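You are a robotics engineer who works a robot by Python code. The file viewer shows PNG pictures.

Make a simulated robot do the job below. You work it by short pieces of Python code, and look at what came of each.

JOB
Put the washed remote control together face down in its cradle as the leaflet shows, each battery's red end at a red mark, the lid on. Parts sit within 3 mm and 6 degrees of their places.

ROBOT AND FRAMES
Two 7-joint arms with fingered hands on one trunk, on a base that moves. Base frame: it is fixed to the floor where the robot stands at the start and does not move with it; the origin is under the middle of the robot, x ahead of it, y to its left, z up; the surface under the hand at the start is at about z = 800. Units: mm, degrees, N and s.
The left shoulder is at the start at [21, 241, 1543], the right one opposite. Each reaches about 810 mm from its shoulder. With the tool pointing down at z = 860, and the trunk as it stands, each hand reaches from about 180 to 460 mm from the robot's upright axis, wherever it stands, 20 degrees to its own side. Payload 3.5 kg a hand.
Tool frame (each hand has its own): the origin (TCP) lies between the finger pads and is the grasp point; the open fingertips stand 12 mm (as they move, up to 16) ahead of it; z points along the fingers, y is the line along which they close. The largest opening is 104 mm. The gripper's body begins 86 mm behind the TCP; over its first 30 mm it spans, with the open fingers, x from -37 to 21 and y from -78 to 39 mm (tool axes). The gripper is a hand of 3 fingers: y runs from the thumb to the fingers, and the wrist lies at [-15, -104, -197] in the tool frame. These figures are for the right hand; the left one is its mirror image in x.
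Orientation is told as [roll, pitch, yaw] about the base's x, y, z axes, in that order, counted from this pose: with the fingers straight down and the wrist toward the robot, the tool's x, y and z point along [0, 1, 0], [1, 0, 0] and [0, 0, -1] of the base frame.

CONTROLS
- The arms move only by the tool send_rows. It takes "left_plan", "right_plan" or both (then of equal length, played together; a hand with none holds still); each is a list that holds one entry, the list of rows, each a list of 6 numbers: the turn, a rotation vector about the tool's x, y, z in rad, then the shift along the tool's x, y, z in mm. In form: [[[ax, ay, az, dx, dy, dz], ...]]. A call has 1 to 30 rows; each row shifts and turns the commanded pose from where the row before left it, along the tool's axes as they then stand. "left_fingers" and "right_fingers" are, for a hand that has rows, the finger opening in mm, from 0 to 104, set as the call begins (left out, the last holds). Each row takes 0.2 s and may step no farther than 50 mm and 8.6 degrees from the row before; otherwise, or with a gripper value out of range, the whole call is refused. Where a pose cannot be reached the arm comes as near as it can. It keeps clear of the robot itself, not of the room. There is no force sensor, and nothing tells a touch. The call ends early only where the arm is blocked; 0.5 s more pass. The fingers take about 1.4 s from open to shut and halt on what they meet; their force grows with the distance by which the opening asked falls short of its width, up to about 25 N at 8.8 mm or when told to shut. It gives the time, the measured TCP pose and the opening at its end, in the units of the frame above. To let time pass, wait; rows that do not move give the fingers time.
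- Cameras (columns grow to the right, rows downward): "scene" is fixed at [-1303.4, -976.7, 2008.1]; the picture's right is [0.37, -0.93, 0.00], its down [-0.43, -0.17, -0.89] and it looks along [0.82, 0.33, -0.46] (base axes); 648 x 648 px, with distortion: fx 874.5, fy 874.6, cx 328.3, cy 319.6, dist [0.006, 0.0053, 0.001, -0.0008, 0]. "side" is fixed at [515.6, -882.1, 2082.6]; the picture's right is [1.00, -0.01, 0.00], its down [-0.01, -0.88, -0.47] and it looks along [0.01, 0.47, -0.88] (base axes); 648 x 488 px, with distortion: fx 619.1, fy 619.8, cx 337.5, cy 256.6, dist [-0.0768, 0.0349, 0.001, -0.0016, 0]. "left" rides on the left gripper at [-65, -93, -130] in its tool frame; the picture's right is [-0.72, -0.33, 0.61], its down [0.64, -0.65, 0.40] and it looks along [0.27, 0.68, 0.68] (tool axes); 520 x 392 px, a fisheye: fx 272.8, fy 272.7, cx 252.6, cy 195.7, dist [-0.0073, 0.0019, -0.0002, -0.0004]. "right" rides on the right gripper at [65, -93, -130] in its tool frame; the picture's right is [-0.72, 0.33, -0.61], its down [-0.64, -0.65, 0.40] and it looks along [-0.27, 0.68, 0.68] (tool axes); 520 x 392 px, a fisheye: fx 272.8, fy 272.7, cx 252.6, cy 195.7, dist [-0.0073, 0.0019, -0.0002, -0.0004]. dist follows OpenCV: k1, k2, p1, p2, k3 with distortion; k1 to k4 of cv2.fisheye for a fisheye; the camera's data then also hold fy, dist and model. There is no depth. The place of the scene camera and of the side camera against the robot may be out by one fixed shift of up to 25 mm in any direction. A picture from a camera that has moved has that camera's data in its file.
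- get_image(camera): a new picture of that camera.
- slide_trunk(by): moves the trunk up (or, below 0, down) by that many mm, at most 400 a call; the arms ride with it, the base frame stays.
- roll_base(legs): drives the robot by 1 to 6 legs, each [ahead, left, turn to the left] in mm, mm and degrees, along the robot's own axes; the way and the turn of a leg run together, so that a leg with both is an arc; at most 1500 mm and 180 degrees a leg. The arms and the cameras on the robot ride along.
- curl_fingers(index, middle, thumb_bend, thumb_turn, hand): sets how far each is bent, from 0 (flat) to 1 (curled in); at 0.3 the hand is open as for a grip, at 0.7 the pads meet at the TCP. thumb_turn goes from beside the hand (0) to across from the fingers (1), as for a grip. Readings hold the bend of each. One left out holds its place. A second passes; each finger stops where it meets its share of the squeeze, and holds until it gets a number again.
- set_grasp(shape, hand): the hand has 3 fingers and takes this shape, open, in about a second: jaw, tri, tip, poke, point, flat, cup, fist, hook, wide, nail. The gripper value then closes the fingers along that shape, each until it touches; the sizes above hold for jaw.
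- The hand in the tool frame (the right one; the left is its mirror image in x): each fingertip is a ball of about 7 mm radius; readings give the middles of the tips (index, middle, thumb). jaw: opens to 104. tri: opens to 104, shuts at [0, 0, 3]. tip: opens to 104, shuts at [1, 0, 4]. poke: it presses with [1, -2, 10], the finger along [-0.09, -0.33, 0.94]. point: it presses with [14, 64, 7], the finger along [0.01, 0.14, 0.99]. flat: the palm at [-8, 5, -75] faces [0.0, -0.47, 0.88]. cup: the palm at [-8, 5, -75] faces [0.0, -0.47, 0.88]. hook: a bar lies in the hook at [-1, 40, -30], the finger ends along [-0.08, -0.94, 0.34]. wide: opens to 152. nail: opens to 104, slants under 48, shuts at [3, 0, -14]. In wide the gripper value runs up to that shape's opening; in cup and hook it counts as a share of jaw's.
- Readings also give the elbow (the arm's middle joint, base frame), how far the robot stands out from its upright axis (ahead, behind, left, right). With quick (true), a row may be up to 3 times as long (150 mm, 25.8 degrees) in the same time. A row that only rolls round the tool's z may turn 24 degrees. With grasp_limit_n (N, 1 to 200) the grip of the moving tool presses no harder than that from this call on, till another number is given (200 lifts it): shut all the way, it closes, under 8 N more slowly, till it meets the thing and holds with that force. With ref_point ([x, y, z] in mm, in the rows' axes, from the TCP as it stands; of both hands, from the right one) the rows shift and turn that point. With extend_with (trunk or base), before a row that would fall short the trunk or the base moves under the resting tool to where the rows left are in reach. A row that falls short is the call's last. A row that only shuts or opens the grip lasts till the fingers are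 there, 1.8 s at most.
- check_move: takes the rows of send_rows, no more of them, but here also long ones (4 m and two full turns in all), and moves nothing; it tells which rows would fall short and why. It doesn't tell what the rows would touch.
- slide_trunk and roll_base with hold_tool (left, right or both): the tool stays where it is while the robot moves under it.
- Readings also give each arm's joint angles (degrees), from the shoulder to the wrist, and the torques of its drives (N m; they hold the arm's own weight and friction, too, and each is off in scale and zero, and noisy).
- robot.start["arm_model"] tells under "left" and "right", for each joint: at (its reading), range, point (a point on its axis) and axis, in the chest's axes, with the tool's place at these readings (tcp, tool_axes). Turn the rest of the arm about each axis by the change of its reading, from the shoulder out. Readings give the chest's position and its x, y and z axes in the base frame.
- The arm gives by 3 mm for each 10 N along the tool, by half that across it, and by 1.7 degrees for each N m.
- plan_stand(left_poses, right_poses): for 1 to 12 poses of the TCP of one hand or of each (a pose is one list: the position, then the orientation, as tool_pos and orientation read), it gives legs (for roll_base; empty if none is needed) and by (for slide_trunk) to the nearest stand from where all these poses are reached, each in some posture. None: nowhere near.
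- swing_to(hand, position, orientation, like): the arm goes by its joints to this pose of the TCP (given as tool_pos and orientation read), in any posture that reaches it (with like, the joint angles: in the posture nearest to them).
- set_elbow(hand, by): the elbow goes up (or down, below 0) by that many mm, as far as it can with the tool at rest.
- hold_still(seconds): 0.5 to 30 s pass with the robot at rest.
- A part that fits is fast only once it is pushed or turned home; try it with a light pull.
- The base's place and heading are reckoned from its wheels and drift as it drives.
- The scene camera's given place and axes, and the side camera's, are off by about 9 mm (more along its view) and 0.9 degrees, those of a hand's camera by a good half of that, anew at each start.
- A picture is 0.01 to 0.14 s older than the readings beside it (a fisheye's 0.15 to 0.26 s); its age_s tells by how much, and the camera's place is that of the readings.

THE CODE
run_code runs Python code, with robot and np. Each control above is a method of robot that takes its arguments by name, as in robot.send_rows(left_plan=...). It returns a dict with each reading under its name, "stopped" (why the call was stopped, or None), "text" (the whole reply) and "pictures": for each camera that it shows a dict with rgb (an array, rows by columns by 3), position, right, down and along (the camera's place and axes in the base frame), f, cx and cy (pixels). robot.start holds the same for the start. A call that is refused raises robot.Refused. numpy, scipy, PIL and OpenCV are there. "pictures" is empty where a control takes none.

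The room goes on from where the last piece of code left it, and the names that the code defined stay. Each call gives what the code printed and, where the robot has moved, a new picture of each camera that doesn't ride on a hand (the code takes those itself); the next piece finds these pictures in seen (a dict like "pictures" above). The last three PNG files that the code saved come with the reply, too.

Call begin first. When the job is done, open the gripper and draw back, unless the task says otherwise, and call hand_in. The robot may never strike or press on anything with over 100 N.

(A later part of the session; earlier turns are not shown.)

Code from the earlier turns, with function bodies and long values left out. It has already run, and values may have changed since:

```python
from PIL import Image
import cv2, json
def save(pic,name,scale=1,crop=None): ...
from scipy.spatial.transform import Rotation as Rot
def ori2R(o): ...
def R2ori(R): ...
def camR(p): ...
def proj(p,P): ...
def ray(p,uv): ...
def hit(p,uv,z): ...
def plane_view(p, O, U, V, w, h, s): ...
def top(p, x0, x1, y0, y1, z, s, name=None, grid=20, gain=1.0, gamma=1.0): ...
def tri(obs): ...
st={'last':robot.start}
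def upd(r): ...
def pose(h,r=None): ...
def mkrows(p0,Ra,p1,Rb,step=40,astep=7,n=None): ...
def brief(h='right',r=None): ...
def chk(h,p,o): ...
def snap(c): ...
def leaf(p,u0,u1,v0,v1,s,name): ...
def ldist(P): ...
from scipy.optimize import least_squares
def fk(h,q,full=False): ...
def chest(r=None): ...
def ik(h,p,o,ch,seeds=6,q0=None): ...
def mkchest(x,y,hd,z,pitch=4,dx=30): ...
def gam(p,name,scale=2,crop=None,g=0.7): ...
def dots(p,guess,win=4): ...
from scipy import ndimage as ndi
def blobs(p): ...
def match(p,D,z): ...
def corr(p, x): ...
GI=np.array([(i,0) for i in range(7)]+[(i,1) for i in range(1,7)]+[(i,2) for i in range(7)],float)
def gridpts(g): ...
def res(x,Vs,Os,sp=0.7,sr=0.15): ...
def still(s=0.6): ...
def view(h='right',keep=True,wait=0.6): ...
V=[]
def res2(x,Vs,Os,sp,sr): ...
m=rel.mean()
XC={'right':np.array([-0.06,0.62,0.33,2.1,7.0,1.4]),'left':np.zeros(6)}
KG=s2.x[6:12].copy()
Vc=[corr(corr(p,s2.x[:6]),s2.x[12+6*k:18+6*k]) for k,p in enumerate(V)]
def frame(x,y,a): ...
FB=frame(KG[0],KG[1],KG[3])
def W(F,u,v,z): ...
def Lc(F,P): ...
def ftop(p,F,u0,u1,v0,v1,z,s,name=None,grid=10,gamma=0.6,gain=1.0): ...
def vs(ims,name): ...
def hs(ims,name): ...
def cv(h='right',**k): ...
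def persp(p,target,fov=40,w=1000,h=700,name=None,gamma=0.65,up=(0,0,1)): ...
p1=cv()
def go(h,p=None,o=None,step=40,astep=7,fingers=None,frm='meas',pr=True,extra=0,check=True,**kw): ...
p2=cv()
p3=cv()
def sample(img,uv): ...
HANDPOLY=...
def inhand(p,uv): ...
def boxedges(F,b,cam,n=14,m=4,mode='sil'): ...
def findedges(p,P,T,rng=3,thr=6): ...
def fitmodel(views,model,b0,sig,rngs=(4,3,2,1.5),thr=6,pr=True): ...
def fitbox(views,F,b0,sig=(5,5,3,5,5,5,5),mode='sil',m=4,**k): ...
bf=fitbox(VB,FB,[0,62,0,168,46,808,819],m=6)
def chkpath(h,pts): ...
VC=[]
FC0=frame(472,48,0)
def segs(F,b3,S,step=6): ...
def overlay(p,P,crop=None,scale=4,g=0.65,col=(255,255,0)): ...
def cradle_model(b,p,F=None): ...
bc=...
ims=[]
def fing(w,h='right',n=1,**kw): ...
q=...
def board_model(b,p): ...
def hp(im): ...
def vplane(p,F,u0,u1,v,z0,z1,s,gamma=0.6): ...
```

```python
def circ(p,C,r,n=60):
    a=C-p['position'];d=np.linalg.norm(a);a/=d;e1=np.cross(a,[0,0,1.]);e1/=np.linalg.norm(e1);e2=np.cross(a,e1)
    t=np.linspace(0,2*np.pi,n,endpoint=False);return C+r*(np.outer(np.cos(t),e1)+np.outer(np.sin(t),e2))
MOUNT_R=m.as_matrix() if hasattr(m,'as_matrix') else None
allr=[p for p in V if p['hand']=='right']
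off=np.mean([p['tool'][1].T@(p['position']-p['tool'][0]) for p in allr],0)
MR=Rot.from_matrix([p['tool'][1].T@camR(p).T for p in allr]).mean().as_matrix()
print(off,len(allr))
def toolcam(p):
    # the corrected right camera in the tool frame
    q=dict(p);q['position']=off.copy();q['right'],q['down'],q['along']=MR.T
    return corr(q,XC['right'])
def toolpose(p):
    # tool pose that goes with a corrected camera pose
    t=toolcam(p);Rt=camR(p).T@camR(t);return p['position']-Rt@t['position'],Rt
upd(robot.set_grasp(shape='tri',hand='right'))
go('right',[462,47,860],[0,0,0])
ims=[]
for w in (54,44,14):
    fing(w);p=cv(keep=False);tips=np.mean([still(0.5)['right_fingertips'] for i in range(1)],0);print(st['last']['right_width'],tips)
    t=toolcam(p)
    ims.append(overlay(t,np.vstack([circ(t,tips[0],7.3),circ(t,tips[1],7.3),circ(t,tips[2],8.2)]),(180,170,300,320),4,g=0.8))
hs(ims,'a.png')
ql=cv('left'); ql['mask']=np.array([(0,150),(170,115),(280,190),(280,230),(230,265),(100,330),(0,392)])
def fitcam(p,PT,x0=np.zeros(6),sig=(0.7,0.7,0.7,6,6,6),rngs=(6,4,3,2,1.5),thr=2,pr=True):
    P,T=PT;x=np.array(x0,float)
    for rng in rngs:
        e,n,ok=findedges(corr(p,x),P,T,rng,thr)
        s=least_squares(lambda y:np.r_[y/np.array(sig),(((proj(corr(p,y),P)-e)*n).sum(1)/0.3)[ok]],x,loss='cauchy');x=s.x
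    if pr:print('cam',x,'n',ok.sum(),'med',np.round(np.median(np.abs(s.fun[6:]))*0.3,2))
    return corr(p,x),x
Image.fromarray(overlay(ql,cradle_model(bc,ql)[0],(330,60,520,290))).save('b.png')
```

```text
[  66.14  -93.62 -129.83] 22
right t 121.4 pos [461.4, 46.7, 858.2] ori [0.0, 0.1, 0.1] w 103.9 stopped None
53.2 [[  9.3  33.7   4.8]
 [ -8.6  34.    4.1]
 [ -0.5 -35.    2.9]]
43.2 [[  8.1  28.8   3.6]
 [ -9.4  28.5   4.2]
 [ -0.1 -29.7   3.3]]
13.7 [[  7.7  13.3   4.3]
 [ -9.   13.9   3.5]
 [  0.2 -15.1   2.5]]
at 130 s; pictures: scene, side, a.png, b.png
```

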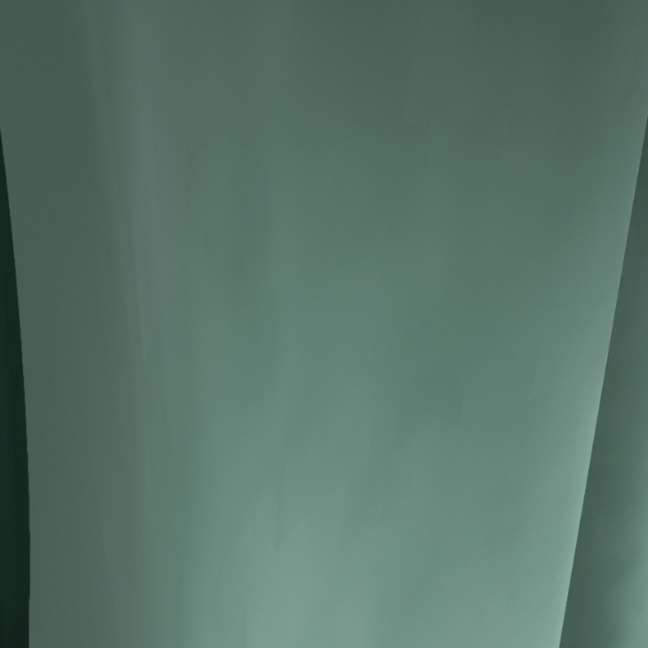

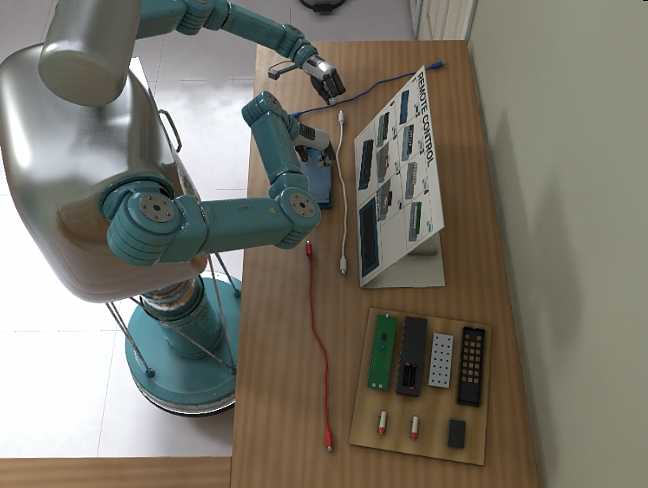

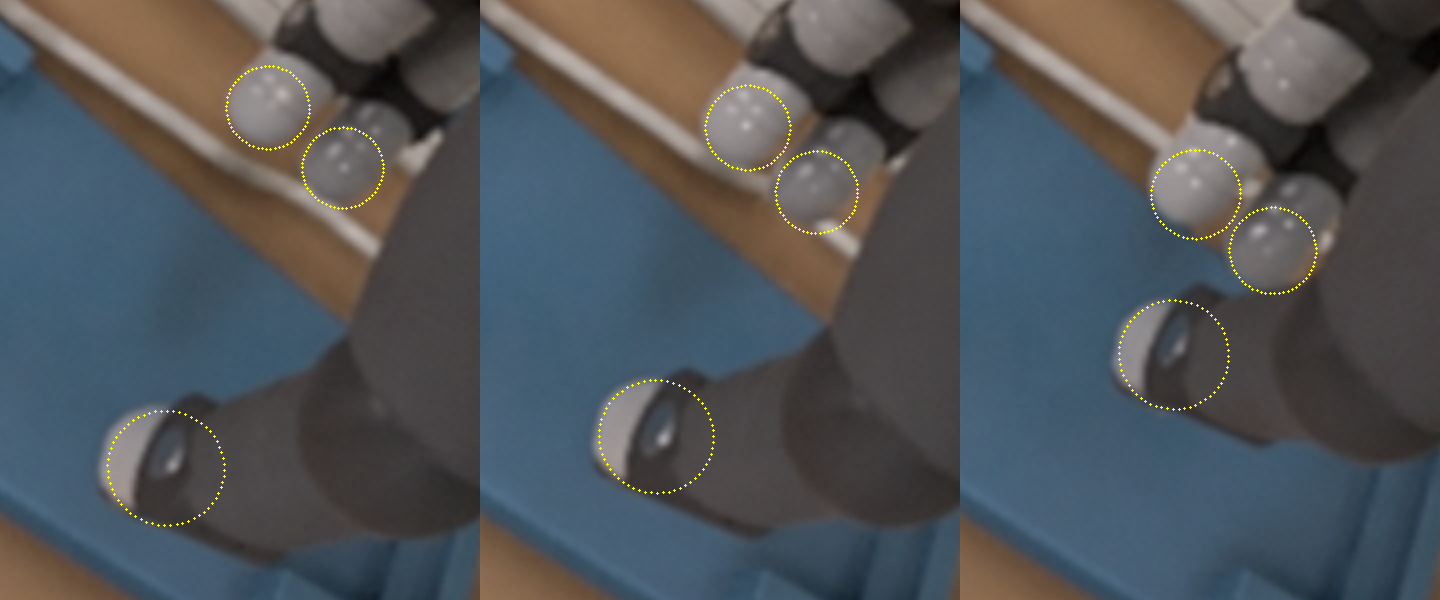

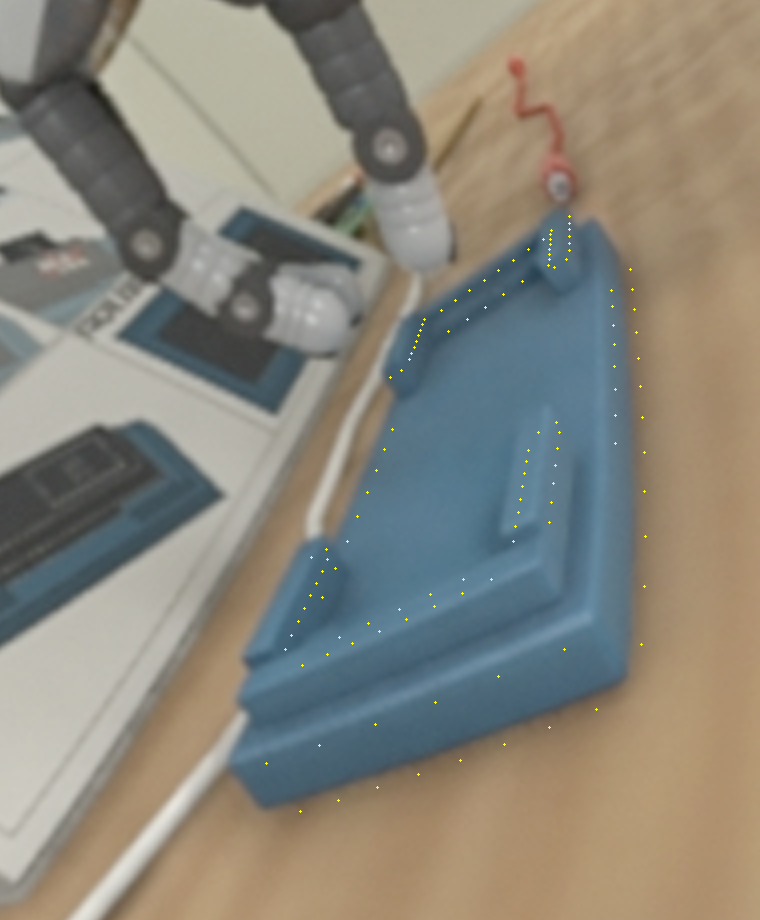

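```python
def path(h,pts,step=40,astep=7,fingers=None,**kw):
    p0,Ra=pose(h);rows=[]
    for p,o in pts:
        Rb=ori2R(o) if np.ndim(o)==1 else o;p=np.array(p,float);rows+=mkrows(p0,Ra,p,Rb,step,astep);p0,Ra=p,Rb
    for i in range(0,len(rows),30):
        c=robot.check_move(**{h+'_plan':[rows[i:i+30]]})
        if 'every row is in reach' not in c['text']: raise RuntimeError(c['text'])
        a={h+'_plan':[rows[i:i+30]]}
        if fingers is not None and i==0:a[h+'_fingers']=fingers
        r=upd(robot.send_rows(**a,**kw))
        if r['stopped']: raise RuntimeError(r['text'])
    brief(h);return r
def rel(d,rot=(0,0,0),n=1,h='right',about=None,pr=False,**kw):
    # shift d (base frame) and turn rot (rotvec, deg, base frame) relative to the commanded pose
    p0,Ra=pose(h);dR=Rot.from_rotvec(np.radians(rot)).as_matrix();d=np.array(d,float)
    if about is not None: d=d+(dR-np.eye(3))@(p0-np.array(about))
    r=upd(robot.send_rows(**{h+'_plan':[mkrows(p0,Ra,p0+d,dR@Ra,n=n)]},**kw))
    if pr or r['stopped']:brief(h)
    return r
def refdots(p,G):
    try:
        uv,t,n=match(p,G,G[0,2])
    except Exception as e: return p
    if n<6: return p
    s=least_squares(lambda e:np.r_[e[:3]/0.08,e[3:]/0.6,np.nan_to_num((proj(corr(p,e),G)-uv)/0.2).ravel()],np.zeros(6),loss='soft_l1')
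    print('dots',n,s.x);return corr(p,s.x)
def tp(p,F):
    P,Rt=toolpose(p);o=R2ori(Rt);print('tool',Lc(F,P),'ori',o,'| read',Lc(F,p['tool'][0]),R2ori(p['tool'][1]));return P,Rt
AB=KG[3]
path('right',[([470,20,885],[0,0,0]),([520,-150,885],[0,0,0]),([540,-380,885],[0,0,0]),([650,-450,885],[0,0,AB]),(W(FB,0,65.7,860),[0,0,AB])],fingers=54)
p=refdots(cv(),gridpts(KG));tp(p,FB);gam(p,'a.png')
ftop(p,FB,-100,100,-30,110,818,5,'b.png')
```

```text
right t 134.3 pos [791.7, -452.7, 861.1] ori [0.0, -0.2, -10.4] w 51.9 stopped None
dots 20 [ 0.01 -0.01 -0.04  0.27  1.03 -0.11]
tool [ -2.98  65.03 861.56] ori [ -0.11  -0.27 -10.3 ] | read [ -2.88  65.24 861.1 ] [  0.   -0.2 -10.4]
at 135 s; pictures: scene, side, a.png, b.png
```

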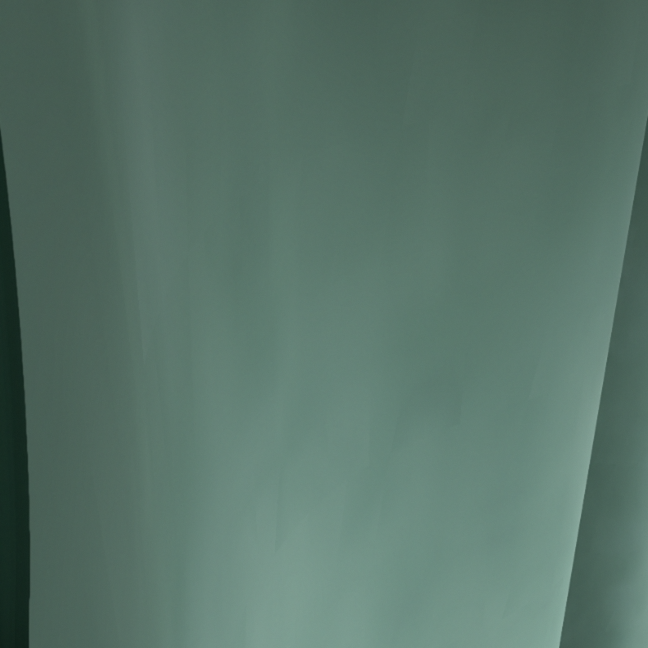

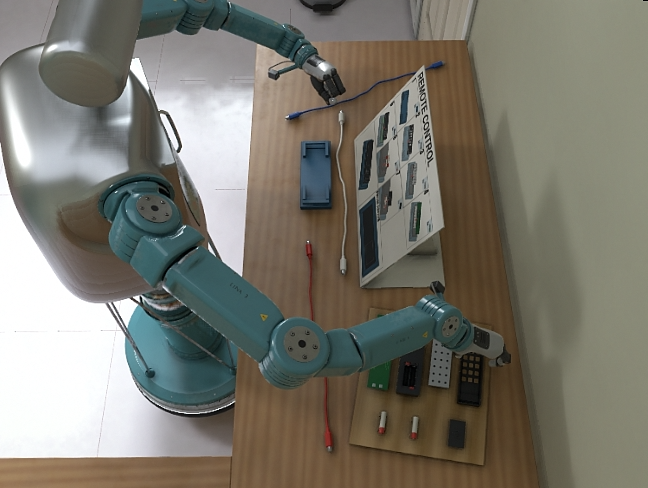

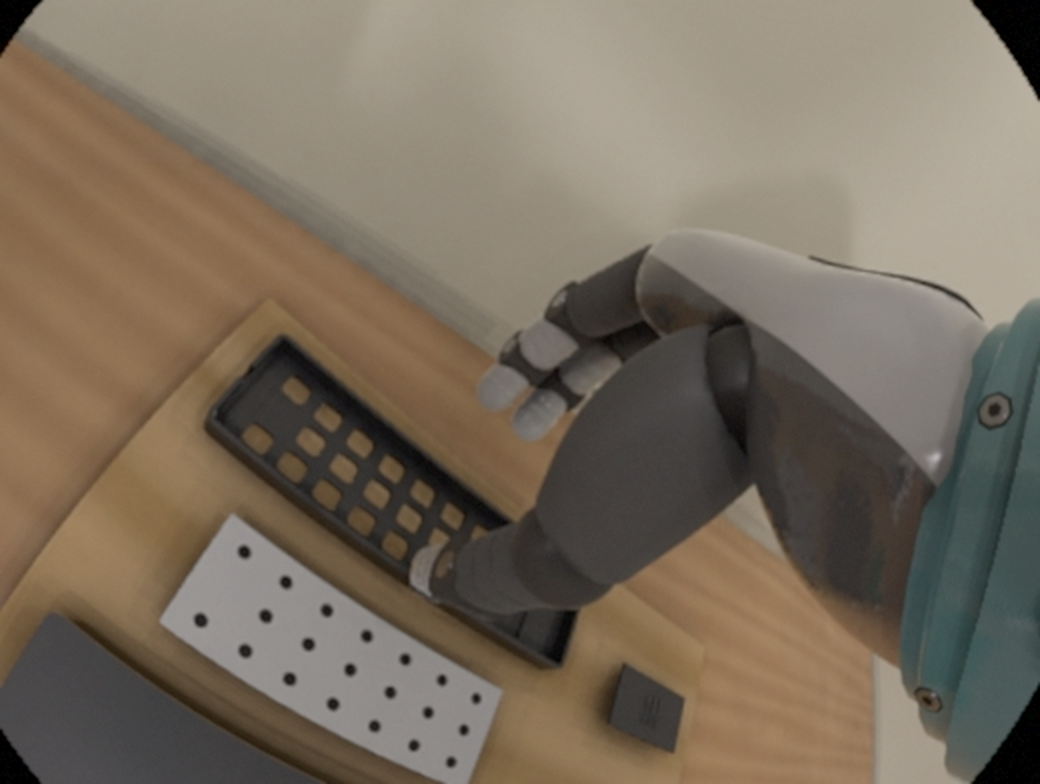

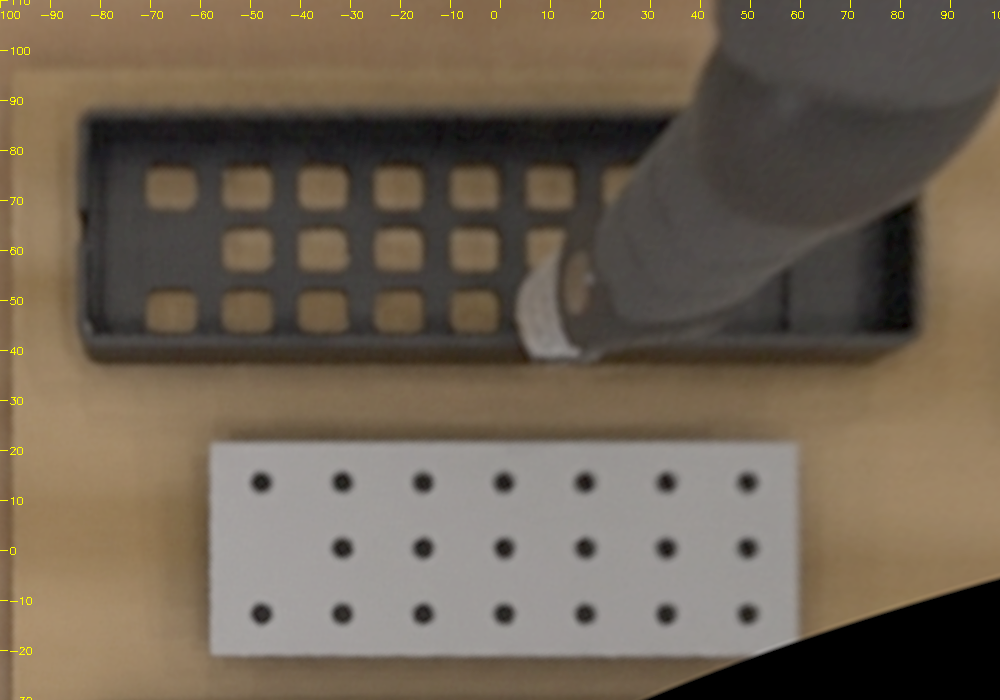

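```python
def to(F,p,u,v,z,yaw,n=None,roll=0,pitch=0,**kw):
    P,Rt=toolpose(p);T=W(F,u,v,z);rv=np.degrees(Rot.from_matrix(ori2R([roll,pitch,yaw])@Rt.T).as_rotvec())
    n=n or max(1,int(np.ceil(np.linalg.norm(T-P)/8)))
    return rel(T-P,rv,n=n,**kw)
def tipsin(F,p):
    P,Rt=toolpose(p);return Lc(F,P+np.array(st['last']['right_fingertips'])@Rt.T)
to(FB,p,0,65.7,834,AB)
p=refdots(cv(),gridpts(KG));tp(p,FB);print(st['last']['right_width'],tipsin(FB,p))
Image.fromarray(overlay(p,boxedges(FB,bf,p['position'])[0],(60,150,330,392),4)).save('a.png')
```

```text
dots 18 [-0.   -0.02  0.04 -0.41  1.57  1.61]
tool [  2.55  65.69 834.45] ori [  0.31  -0.01 -10.79] | read [  1.97  65.42 833.5 ] [  0.2   0.  -10.8]
51.9 [[ -5.8   99.14 830.7 ]
 [ 11.51  99.15 831.1 ]
 [  2.54  30.19 831.74]]
at 137 s; pictures: scene, side, a.png
```

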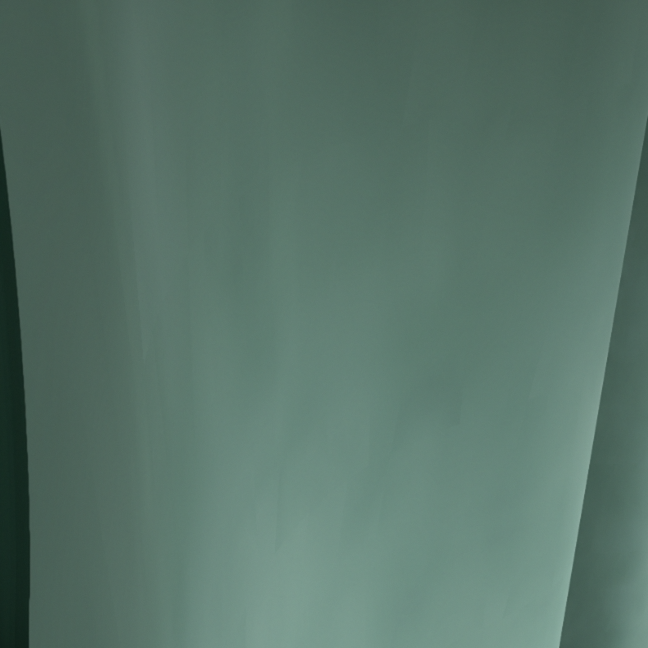

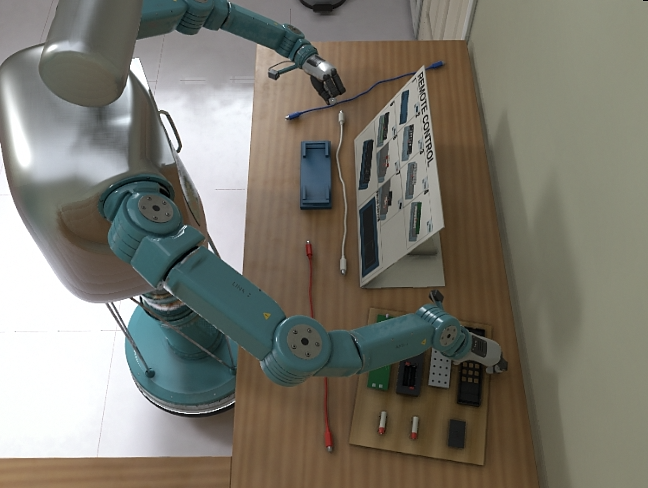

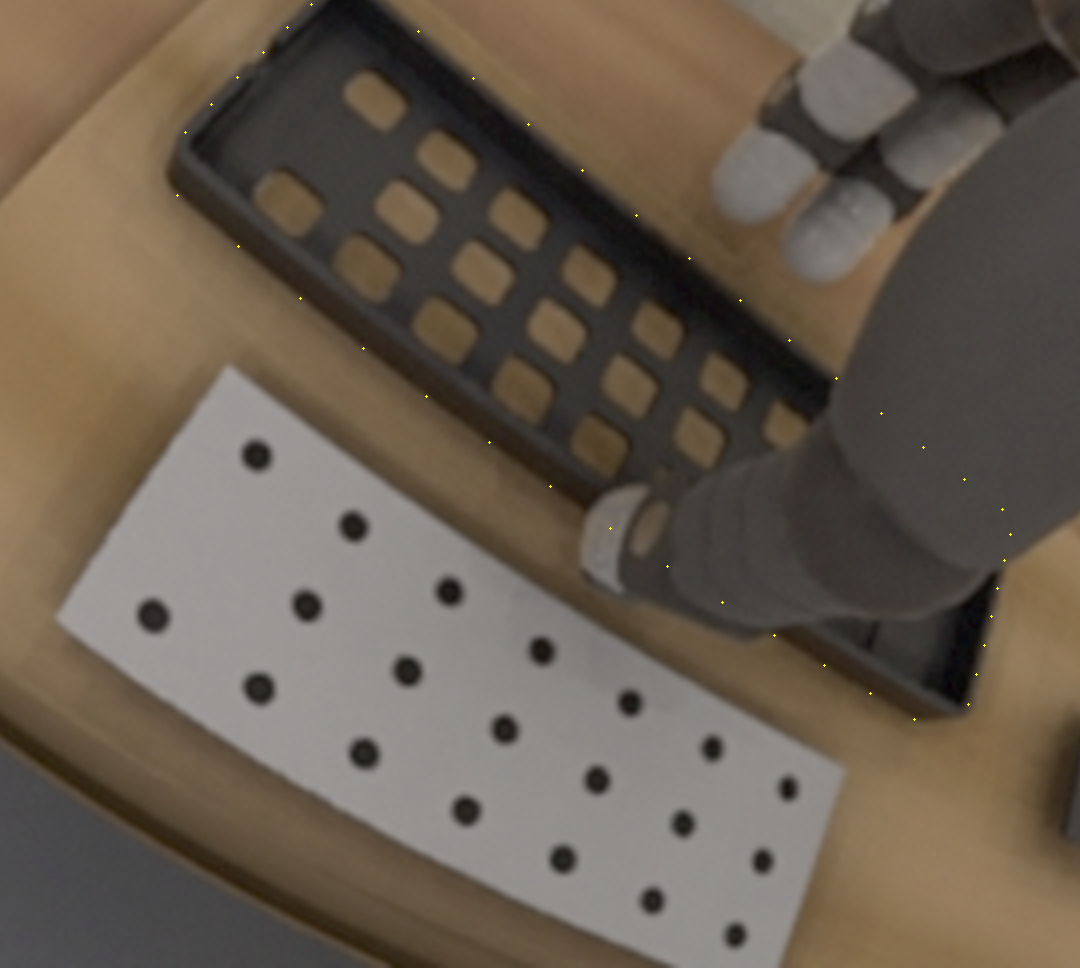

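```python
def refdots(p,G,pr=False):
    uv=dots(p,proj(p,G),6)
    ok=~np.isnan(uv[:,0])&(np.linalg.norm(np.nan_to_num(uv-proj(p,G)),axis=1)<5)&~inhand(p,np.nan_to_num(uv))
    uv[~ok]=np.nan
    if ok.sum()<6: print('few dots');return p
    s=least_squares(lambda e:np.r_[e[:3]/0.15,e[3:]/1.0,np.nan_to_num((proj(corr(p,e),G)-uv)/0.15).ravel()],np.zeros(6),loss='soft_l1')
    if pr:print('dots',ok.sum(),s.x)
    return corr(p,s.x)
G=gridpts(KG)
def rep(tag):
    p=refdots(cv(keep=False),G);P,Rt=toolpose(p);print(tag,Lc(FB,P),R2ori(Rt),'| read',Lc(FB,p['tool'][0]),st['last']['right_joint angles']);return p
rel([0,0,12],n=2);p=rep('up12')
rep('still')
for d in [(-1,0,0),(-1,0,0),(-1,0,0),(1,0,0),(1,0,0),(0,1,0),(0,1,0),(0,-1,0),(0,-1,0),(0,0,-2),(0,0,-2),(0,0,0)]:
    rel(FB[1]*d[0]+FB[2]*d[1]+[0,0,d[2]]);p=rep(str(d))
```

```text
up12 [  2.38  66.75 845.29] [  0.35   0.   -10.8 ] | read [  2.03  66.76 846.1 ] [62.1, 59.9, -76.3, 63.9, 50.2, -41.7, 54.9]
still [  2.3   66.73 845.27] [  0.35  -0.01 -10.79] | read [  1.93  66.74 846.  ] [62.1, 59.9, -76.3, 63.9, 50.2, -41.7, 54.9]
(-1, 0, 0) [  2.32  66.72 845.28] [  0.36   0.   -10.79] | read [  1.93  66.74 846.  ] [62.1, 59.9, -76.3, 63.9, 50.2, -41.7, 54.9]
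(-1, 0, 0) [  1.49  66.14 845.22] [  0.34  -0.01 -10.81] | read [  1.03  65.55 845.9 ] [62.0, 59.9, -76.2, 64.1, 50.0, -41.8, 55.2]
(-1, 0, 0) [  0.24  66.49 845.35] [  0.38  -0.05 -10.81] | read [  0.33  67.15 846.1 ] [62.1, 59.7, -76.2, 64.0, 50.0, -41.9, 55.2]
(1, 0, 0) [  0.17  66.44 845.26] [  0.37  -0.04 -10.81] | read [  0.35  67.05 846.1 ] [62.1, 59.7, -76.2, 64.0, 50.0, -41.9, 55.2]
(1, 0, 0) [  1.51  66.1  845.22] [  0.41  -0.02 -10.79] | read [  1.    66.26 845.9 ] [62.0, 59.9, -76.2, 64.1, 50.0, -41.8, 55.2]
(0, 1, 0) [  1.97  67.61 845.2 ] [  0.4    0.08 -10.82] | read [  1.81  67.94 846.7 ] [62.1, 59.7, -76.2, 63.5, 50.3, -41.6, 54.7]
(0, 1, 0) [  2.67  68.06 845.3 ] [  0.4   -0.05 -10.79] | read [  2.64  68.39 846.7 ] [62.1, 59.7, -76.2, 63.3, 50.5, -41.5, 54.4]
(0, -1, 0) [  1.76  67.48 845.18] [  0.37   0.02 -10.79] | read [  2.    67.46 846.2 ] [62.1, 59.7, -76.1, 63.5, 50.3, -41.7, 54.7]
(0, -1, 0) [  1.47  66.04 845.19] [  0.34  -0.03 -10.79] | read [  1.4   66.84 846.6 ] [62.0, 59.9, -76.1, 64.1, 50.0, -41.8, 55.1]
(0, 0, -2) [  1.65  66.08 843.26] [  0.34  -0.12 -10.8 ] | read [  1.81  66.31 843.1 ] [61.8, 59.7, -76.1, 63.8, 49.9, -41.5, 55.2]
(0, 0, -2) [  1.66  66.12 841.9 ] [  0.37  -0.11 -10.79] | read [  1.25  66.   843.4 ] [61.7, 59.6, -76.1, 63.5, 49.9, -41.4, 55.2]
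(0, 0, 0) [  1.62  66.12 841.96] [  0.36  -0.11 -10.79] | read [  1.23  66.1  843.5 ] [61.7, 59.6, -76.1, 63.5, 49.9, -41.4, 55.2]
at 151 s; pictures: scene, side
```

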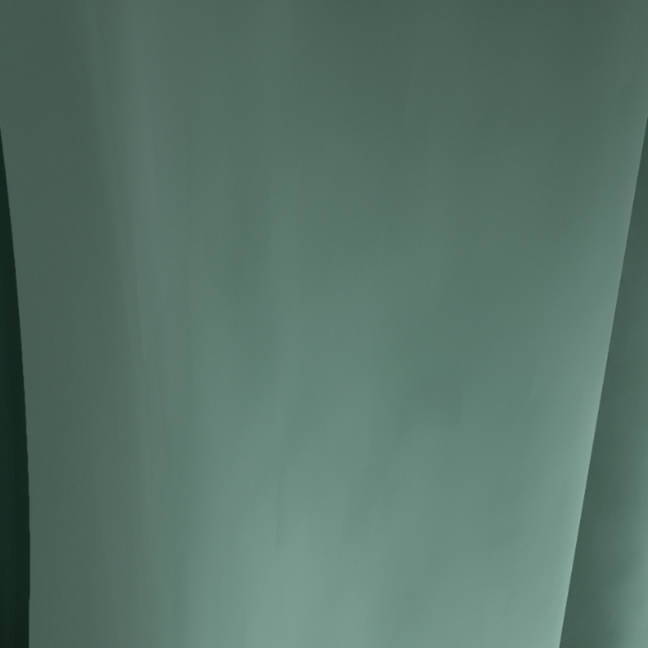

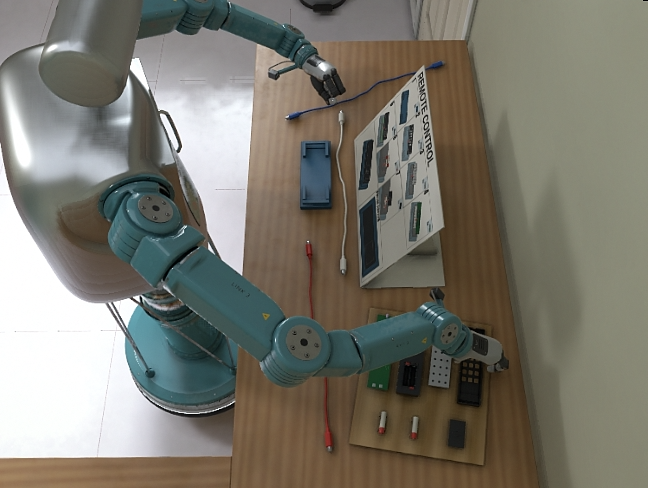

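```python
to(FB,p,0.5,66.0,832,AB,n=3);p=rep('832');print(tipsin(FB,p))
to(FB,p,0.5,66.0,826,AB,n=3);p=rep('826');print(tipsin(FB,p))
Image.fromarray(overlay(p,boxedges(FB,bf,p['position'])[0],(60,130,330,380),4)).save('a.png')
```

```text
832 [  0.26  65.17 831.99] [ -0.32   0.15 -10.26] | read [  0.16  65.29 832.4 ] [61.0, 58.3, -76.4, 62.0, 49.4, -40.6, 54.8]
[[ -8.35  98.53 828.06]
 [  8.95  98.7  828.65]
 [  0.61  29.67 829.38]]
826 [  0.98  66.6  824.95] [  0.38   0.06 -10.84] | read [ -0.59  67.19 825.5 ] [60.3, 57.5, -76.1, 60.2, 49.6, -39.2, 55.0]
[[ -7.34 100.05 821.18]
 [  9.96 100.04 821.56]
 [  0.94  31.1  822.29]]
at 154 s; pictures: scene, side, a.png
```

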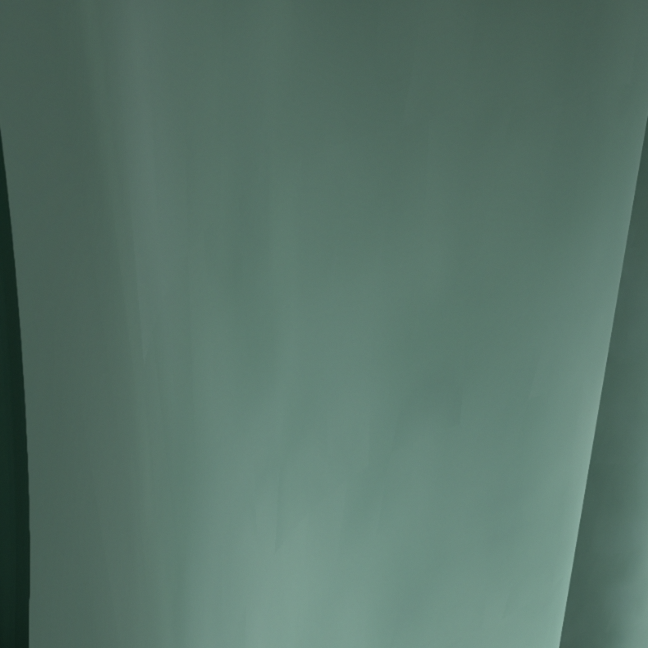

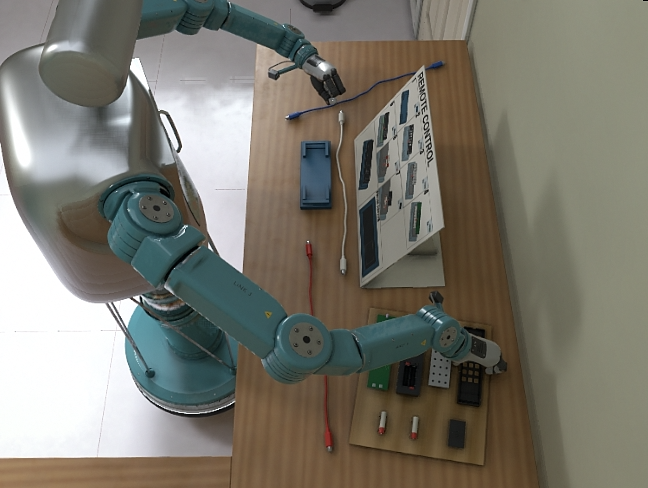

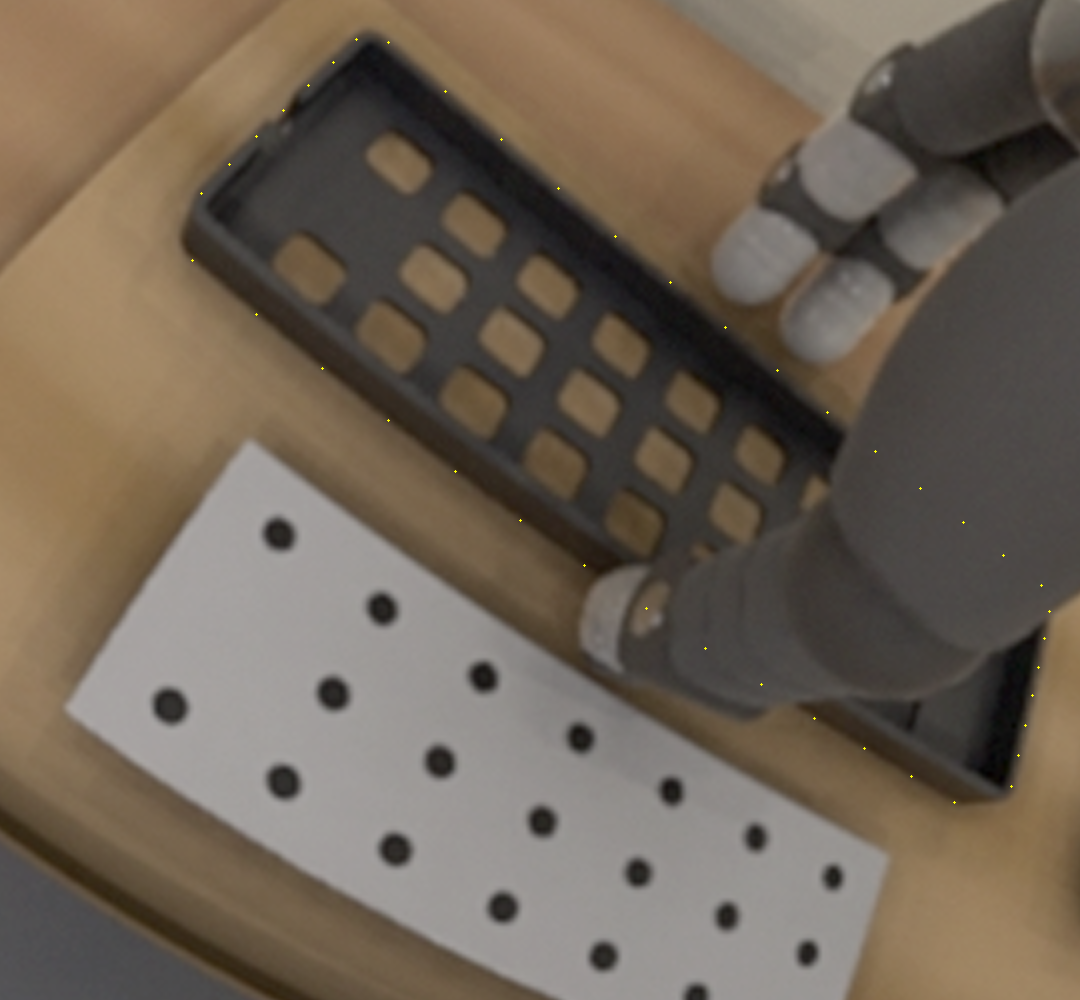

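```python
rel([0,0,-3],n=2);p=rep('822');print(tipsin(FB,p),st['last']['right_joint torques'])
rel([0,0,-1.5],n=1);p=rep('820.5');print(tipsin(FB,p),st['last']['right_joint torques'])
rel([0,0,-1],n=1);p=rep('819.5');print(tipsin(FB,p),st['last']['right_joint torques'])
Image.fromarray(overlay(p,boxedges(FB,bf,p['position'])[0],(60,130,330,380),4)).save('a.png')
```

```text
822 [  0.98  66.68 822.52] [  0.34   0.08 -10.83] | read [  0.78  67.44 823.3 ] [60.1, 57.2, -76.1, 59.7, 49.6, -38.8, 54.9]
[[ -7.34 100.12 818.72]
 [  9.96 100.12 819.12]
 [  0.95  31.17 819.87]] [8.69, 8.66, 2.93, -0.02, -0.33, 0.34, 0.02]
820.5 [  1.83  67.15 821.65] [  0.33   0.05 -10.87] | read [  1.39  67.45 821.9 ] [60.0, 57.1, -76.1, 59.3, 49.7, -38.6, 54.7]
[[ -6.47 100.6  817.87]
 [ 10.83 100.58 818.27]
 [  1.77  31.64 818.98]] [8.23, 8.24, 2.83, -0.25, -0.37, 0.36, 0.06]
819.5 [  1.69  67.15 820.6 ] [  0.43   0.04 -10.8 ] | read [  1.    67.89 822.1 ] [59.9, 57.0, -76.1, 59.1, 49.7, -38.5, 54.7]
[[ -6.65 100.59 816.85]
 [ 10.65 100.6  817.22]
 [  1.67  31.65 817.92]] [8.78, 8.4, 3.05, -0.15, -0.35, 0.34, 0.0]
at 157 s; pictures: scene, side, a.png
```

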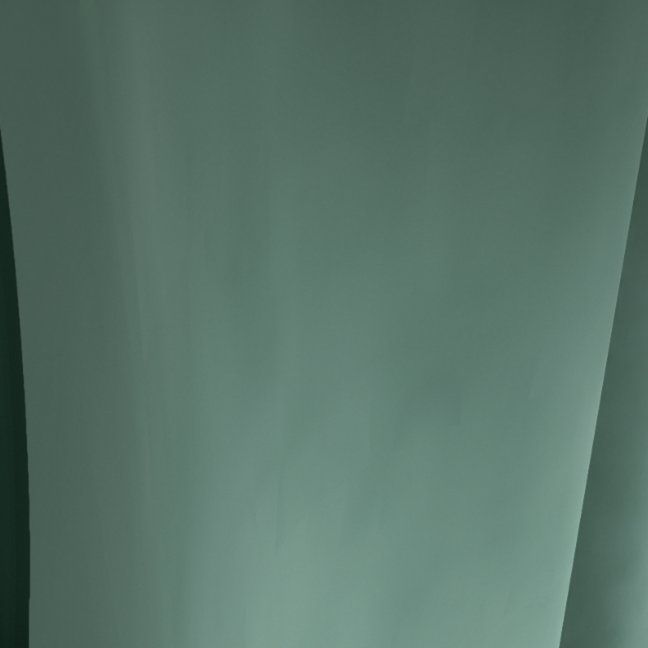

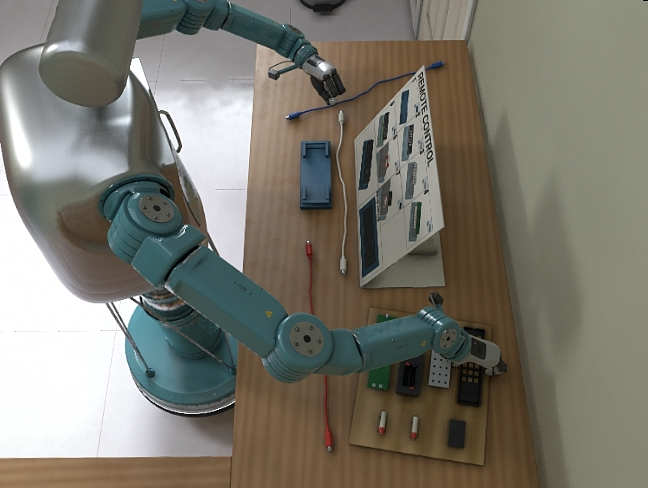

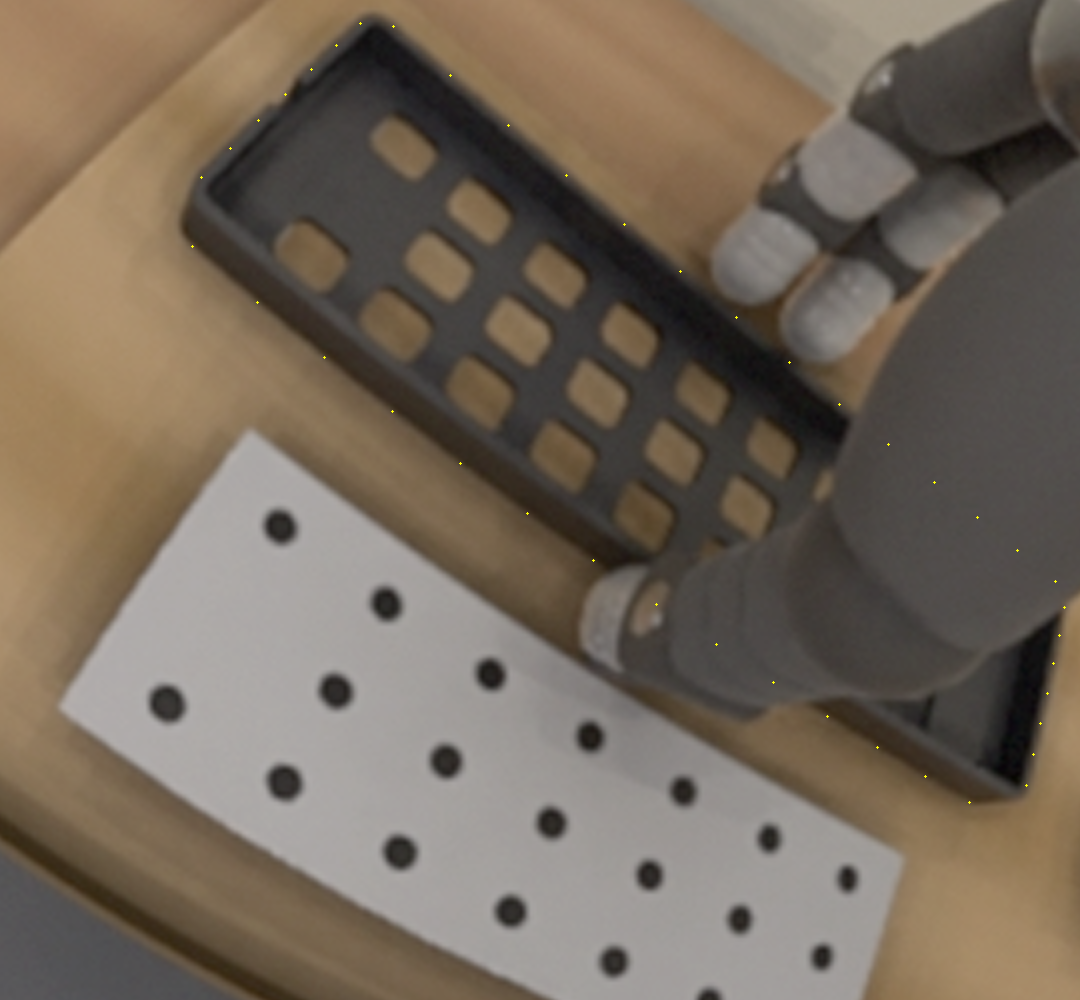

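```python
rel(FB[2]*-0.6+[0,0,-1.0],n=1);p=rep('819.6');print(tipsin(FB,p),st['last']['right_joint torques'])
rel([0,0,-1.0],n=1);p=rep('818.6');print(tipsin(FB,p),st['last']['right_joint torques'])
pre=p
fing(30,grasp_limit_n=8);p=rep('closed');print(st['last']['right_width'],tipsin(FB,p))
Image.fromarray(overlay(p,boxedges(FB,bf,p['position'])[0],(60,130,330,380),4)).save('a.png')
```

```text
819.6 [  1.4   66.52 819.8 ] [  0.4    0.01 -10.81] | read [  1.55  66.57 820.8 ] [59.8, 57.0, -76.1, 59.2, 49.5, -38.4, 55.0]
[[ -6.93  99.97 816.05]
 [ 10.37  99.97 816.43]
 [  1.38  31.02 817.1 ]] [8.67, 8.28, 3.11, -0.01, -0.32, 0.41, 0.0]
818.6 [  1.38  66.6  819.57] [  0.39  -0.08 -10.81] | read [  1.55  66.57 820.6 ] [59.7, 56.9, -76.1, 59.1, 49.3, -38.4, 55.0]
[[ -6.95 100.05 815.87]
 [ 10.35 100.06 816.25]
 [  1.36  31.1  816.82]] [7.61, 7.81, 2.49, -0.05, -0.12, 0.22, -0.02]
closed [  1.39  66.36 819.38] [  0.4    0.   -10.81] | read [  0.63  66.09 818.9 ] [59.7, 56.9, -76.1, 59.1, 49.5, -38.3, 54.9]
44.7 [[ -6.97  96.01 815.23]
 [ 10.54  96.21 816.01]
 [  1.61  37.26 817.07]]
at 161 s; pictures: scene, side, a.png
```

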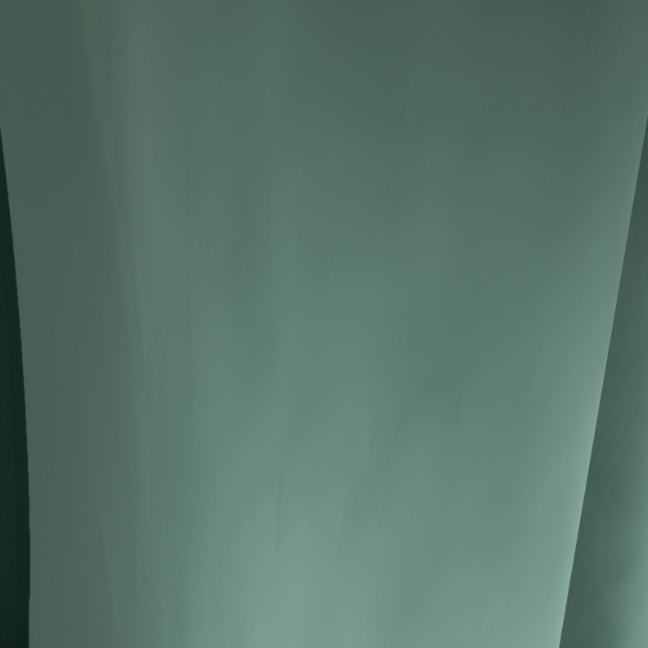

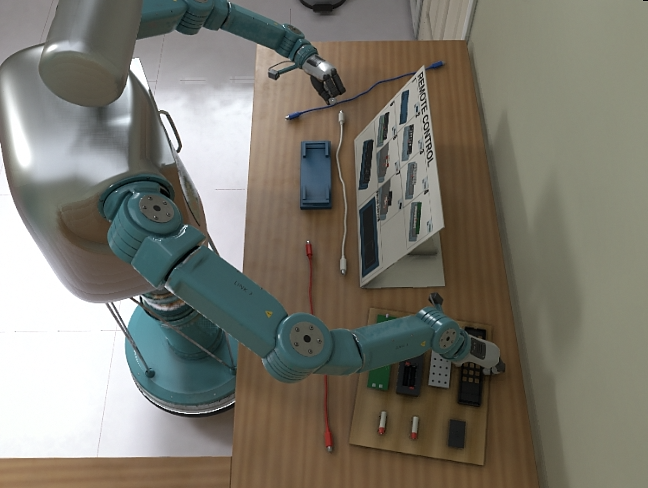

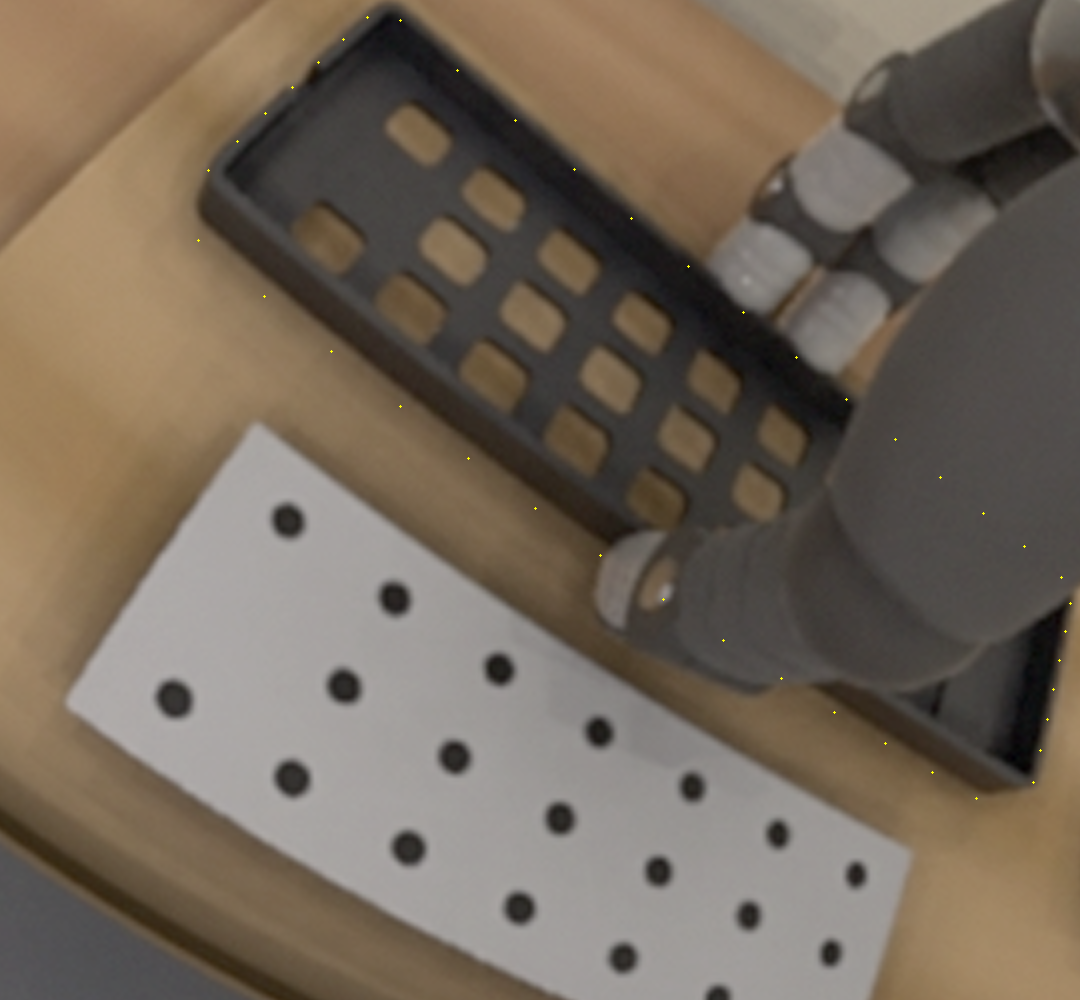

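```python
rel([0,0,40],n=6);ph=cv(keep=False);brief()
# part pose: (origin, 3x3 with columns u,v,w)
def Fpose(F,u,v,z,a=0,rx=0,ry=0):
    M=np.array([F[1],F[2],[0,0,1.]]).T
    return W(F,u,v,z),M@Rot.from_euler('xyz',[rx,ry,a],degrees=True).as_matrix()
def Fparams(F,T):
    M=np.array([F[1],F[2],[0,0,1.]]).T;e=Rot.from_matrix(M.T@T[1]).as_euler('xyz',degrees=True)
    return np.r_[Lc(F,T[0]),e[2],e[0],e[1]]
def segs2(T,S):
    P=[];D=[]
    for A,B,n in S:
        A=np.array(A,float);B=np.array(B,float);t=(B-A)/np.linalg.norm(B-A)
        for s in (np.linspace(0,1,n) if n>1 else [0.5]):P.append(A+(B-A)*s);D.append(t)
    return T[0]+np.array(P)@T[1].T,np.array(D)@T[1].T
def boxS(cam,Lx,Wd,z0,z1,m=5,n=16,cx=0,cy=0):
    S=[]
    for s in (1,-1):
        z=z0 if s*(cam[1]-cy)>Wd/2 else z1; S.append(((cx-Lx/2+m,cy+s*Wd/2,z),(cx+Lx/2-m,cy+s*Wd/2,z),n))
        z=z0 if s*(cam[0]-cx)>Lx/2 else z1; S.append(((cx+s*Lx/2,cy-Wd/2+m,z),(cx+s*Lx/2,cy+Wd/2-m,z),max(4,int(n*Wd/Lx*1.6))))
    return S
def frontS(d,cam):
    Lx,Wd,h,hu,hl,hw,fl=d
    S=boxS(cam,Lx,Wd,0,h,6)
    for i,j in GI:
        cu=hu+(i-3)*16;cvv=(j-1)*-13
        for s in (1,-1):
            z=0 if s*(cam[0]-cu)<0 else fl; S.append(((cu+s*hl/2,cvv-1,z),(cu+s*hl/2,cvv+1,z),1))
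            z=0 if s*(cam[1]-cvv)<0 else fl
            if not(j==2 and s==-1): S.append(((cu-1,cvv+s*hw/2,z),(cu+1,cvv+s*hw/2,z),1))
    return S
def camin(T,p): return T[1].T@(p['position']-T[0])
T0=Fpose(FB,0,64.7,808.6)
VF=[Vc[k] for k in (0,2,3,4,6,7,8,9,12,13)]+[pre]
xf=fitmodel(VF,lambda b,p:segs2(Fpose(FB,*b[:4]),frontS(b[4:],camin(T0,p))),[0,64.7,808.6,0,168.5,47.5,9.3,-18,11,9.5,2],[3,3,2,1,3,3,3,3,2,2,1],rngs=(2.5,2,1.5,1.5))
DF=xf[4:]
def fitpose(views,F,Sfun,x0,sig=(5,5,5,3,3,3),**k):
    T0=Fpose(F,*x0);SS={id(p):Sfun(camin(T0,p)) for p in views}
    return fitmodel(views,lambda b,p:segs2(Fpose(F,*b),SS[id(p)]),x0,sig,**k)
HANDPOLY['right']=np.array([(235,185),(255,160),(275,135),(320,110),(350,108),(520,140),(520,392),(440,392),(440,325),(372,250),(305,298),(250,312),(215,298),(203,282),(210,262),(240,255),(262,245),(262,228),(248,215),(233,205)])
P,Rt=toolpose(ph);print(Lc(FB,P))
xh=fitpose([ph],FB,lambda c:frontS(DF,c),[Lc(FB,P)[0]-1.4,Lc(FB,P)[1]+0.3,P[2]-10.8,0,0,0],rngs=(5,4,3,2,1.5))
Th=Fpose(FB,*xh)
Image.fromarray(overlay(ph,segs2(Th,frontS(DF,camin(Th,ph)))[0],(60,110,340,360),4)).save('a.png')
```

```text
right t 163.3 pos [792.2, -454.9, 859.9] ori [0.4, 0.0, -11.0] w 31.1 stopped None
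[ -0.01  64.93 807.95   0.   168.71  47.63   9.28 -18.04  10.39   9.42   1.93] n 1137 med 0.09
[  0.71  66.24 858.77]
[ -0.83  65.05 849.32   0.62   6.42   0.42] n 9 med 0.04
at 163 s; pictures: scene, side, a.png
```

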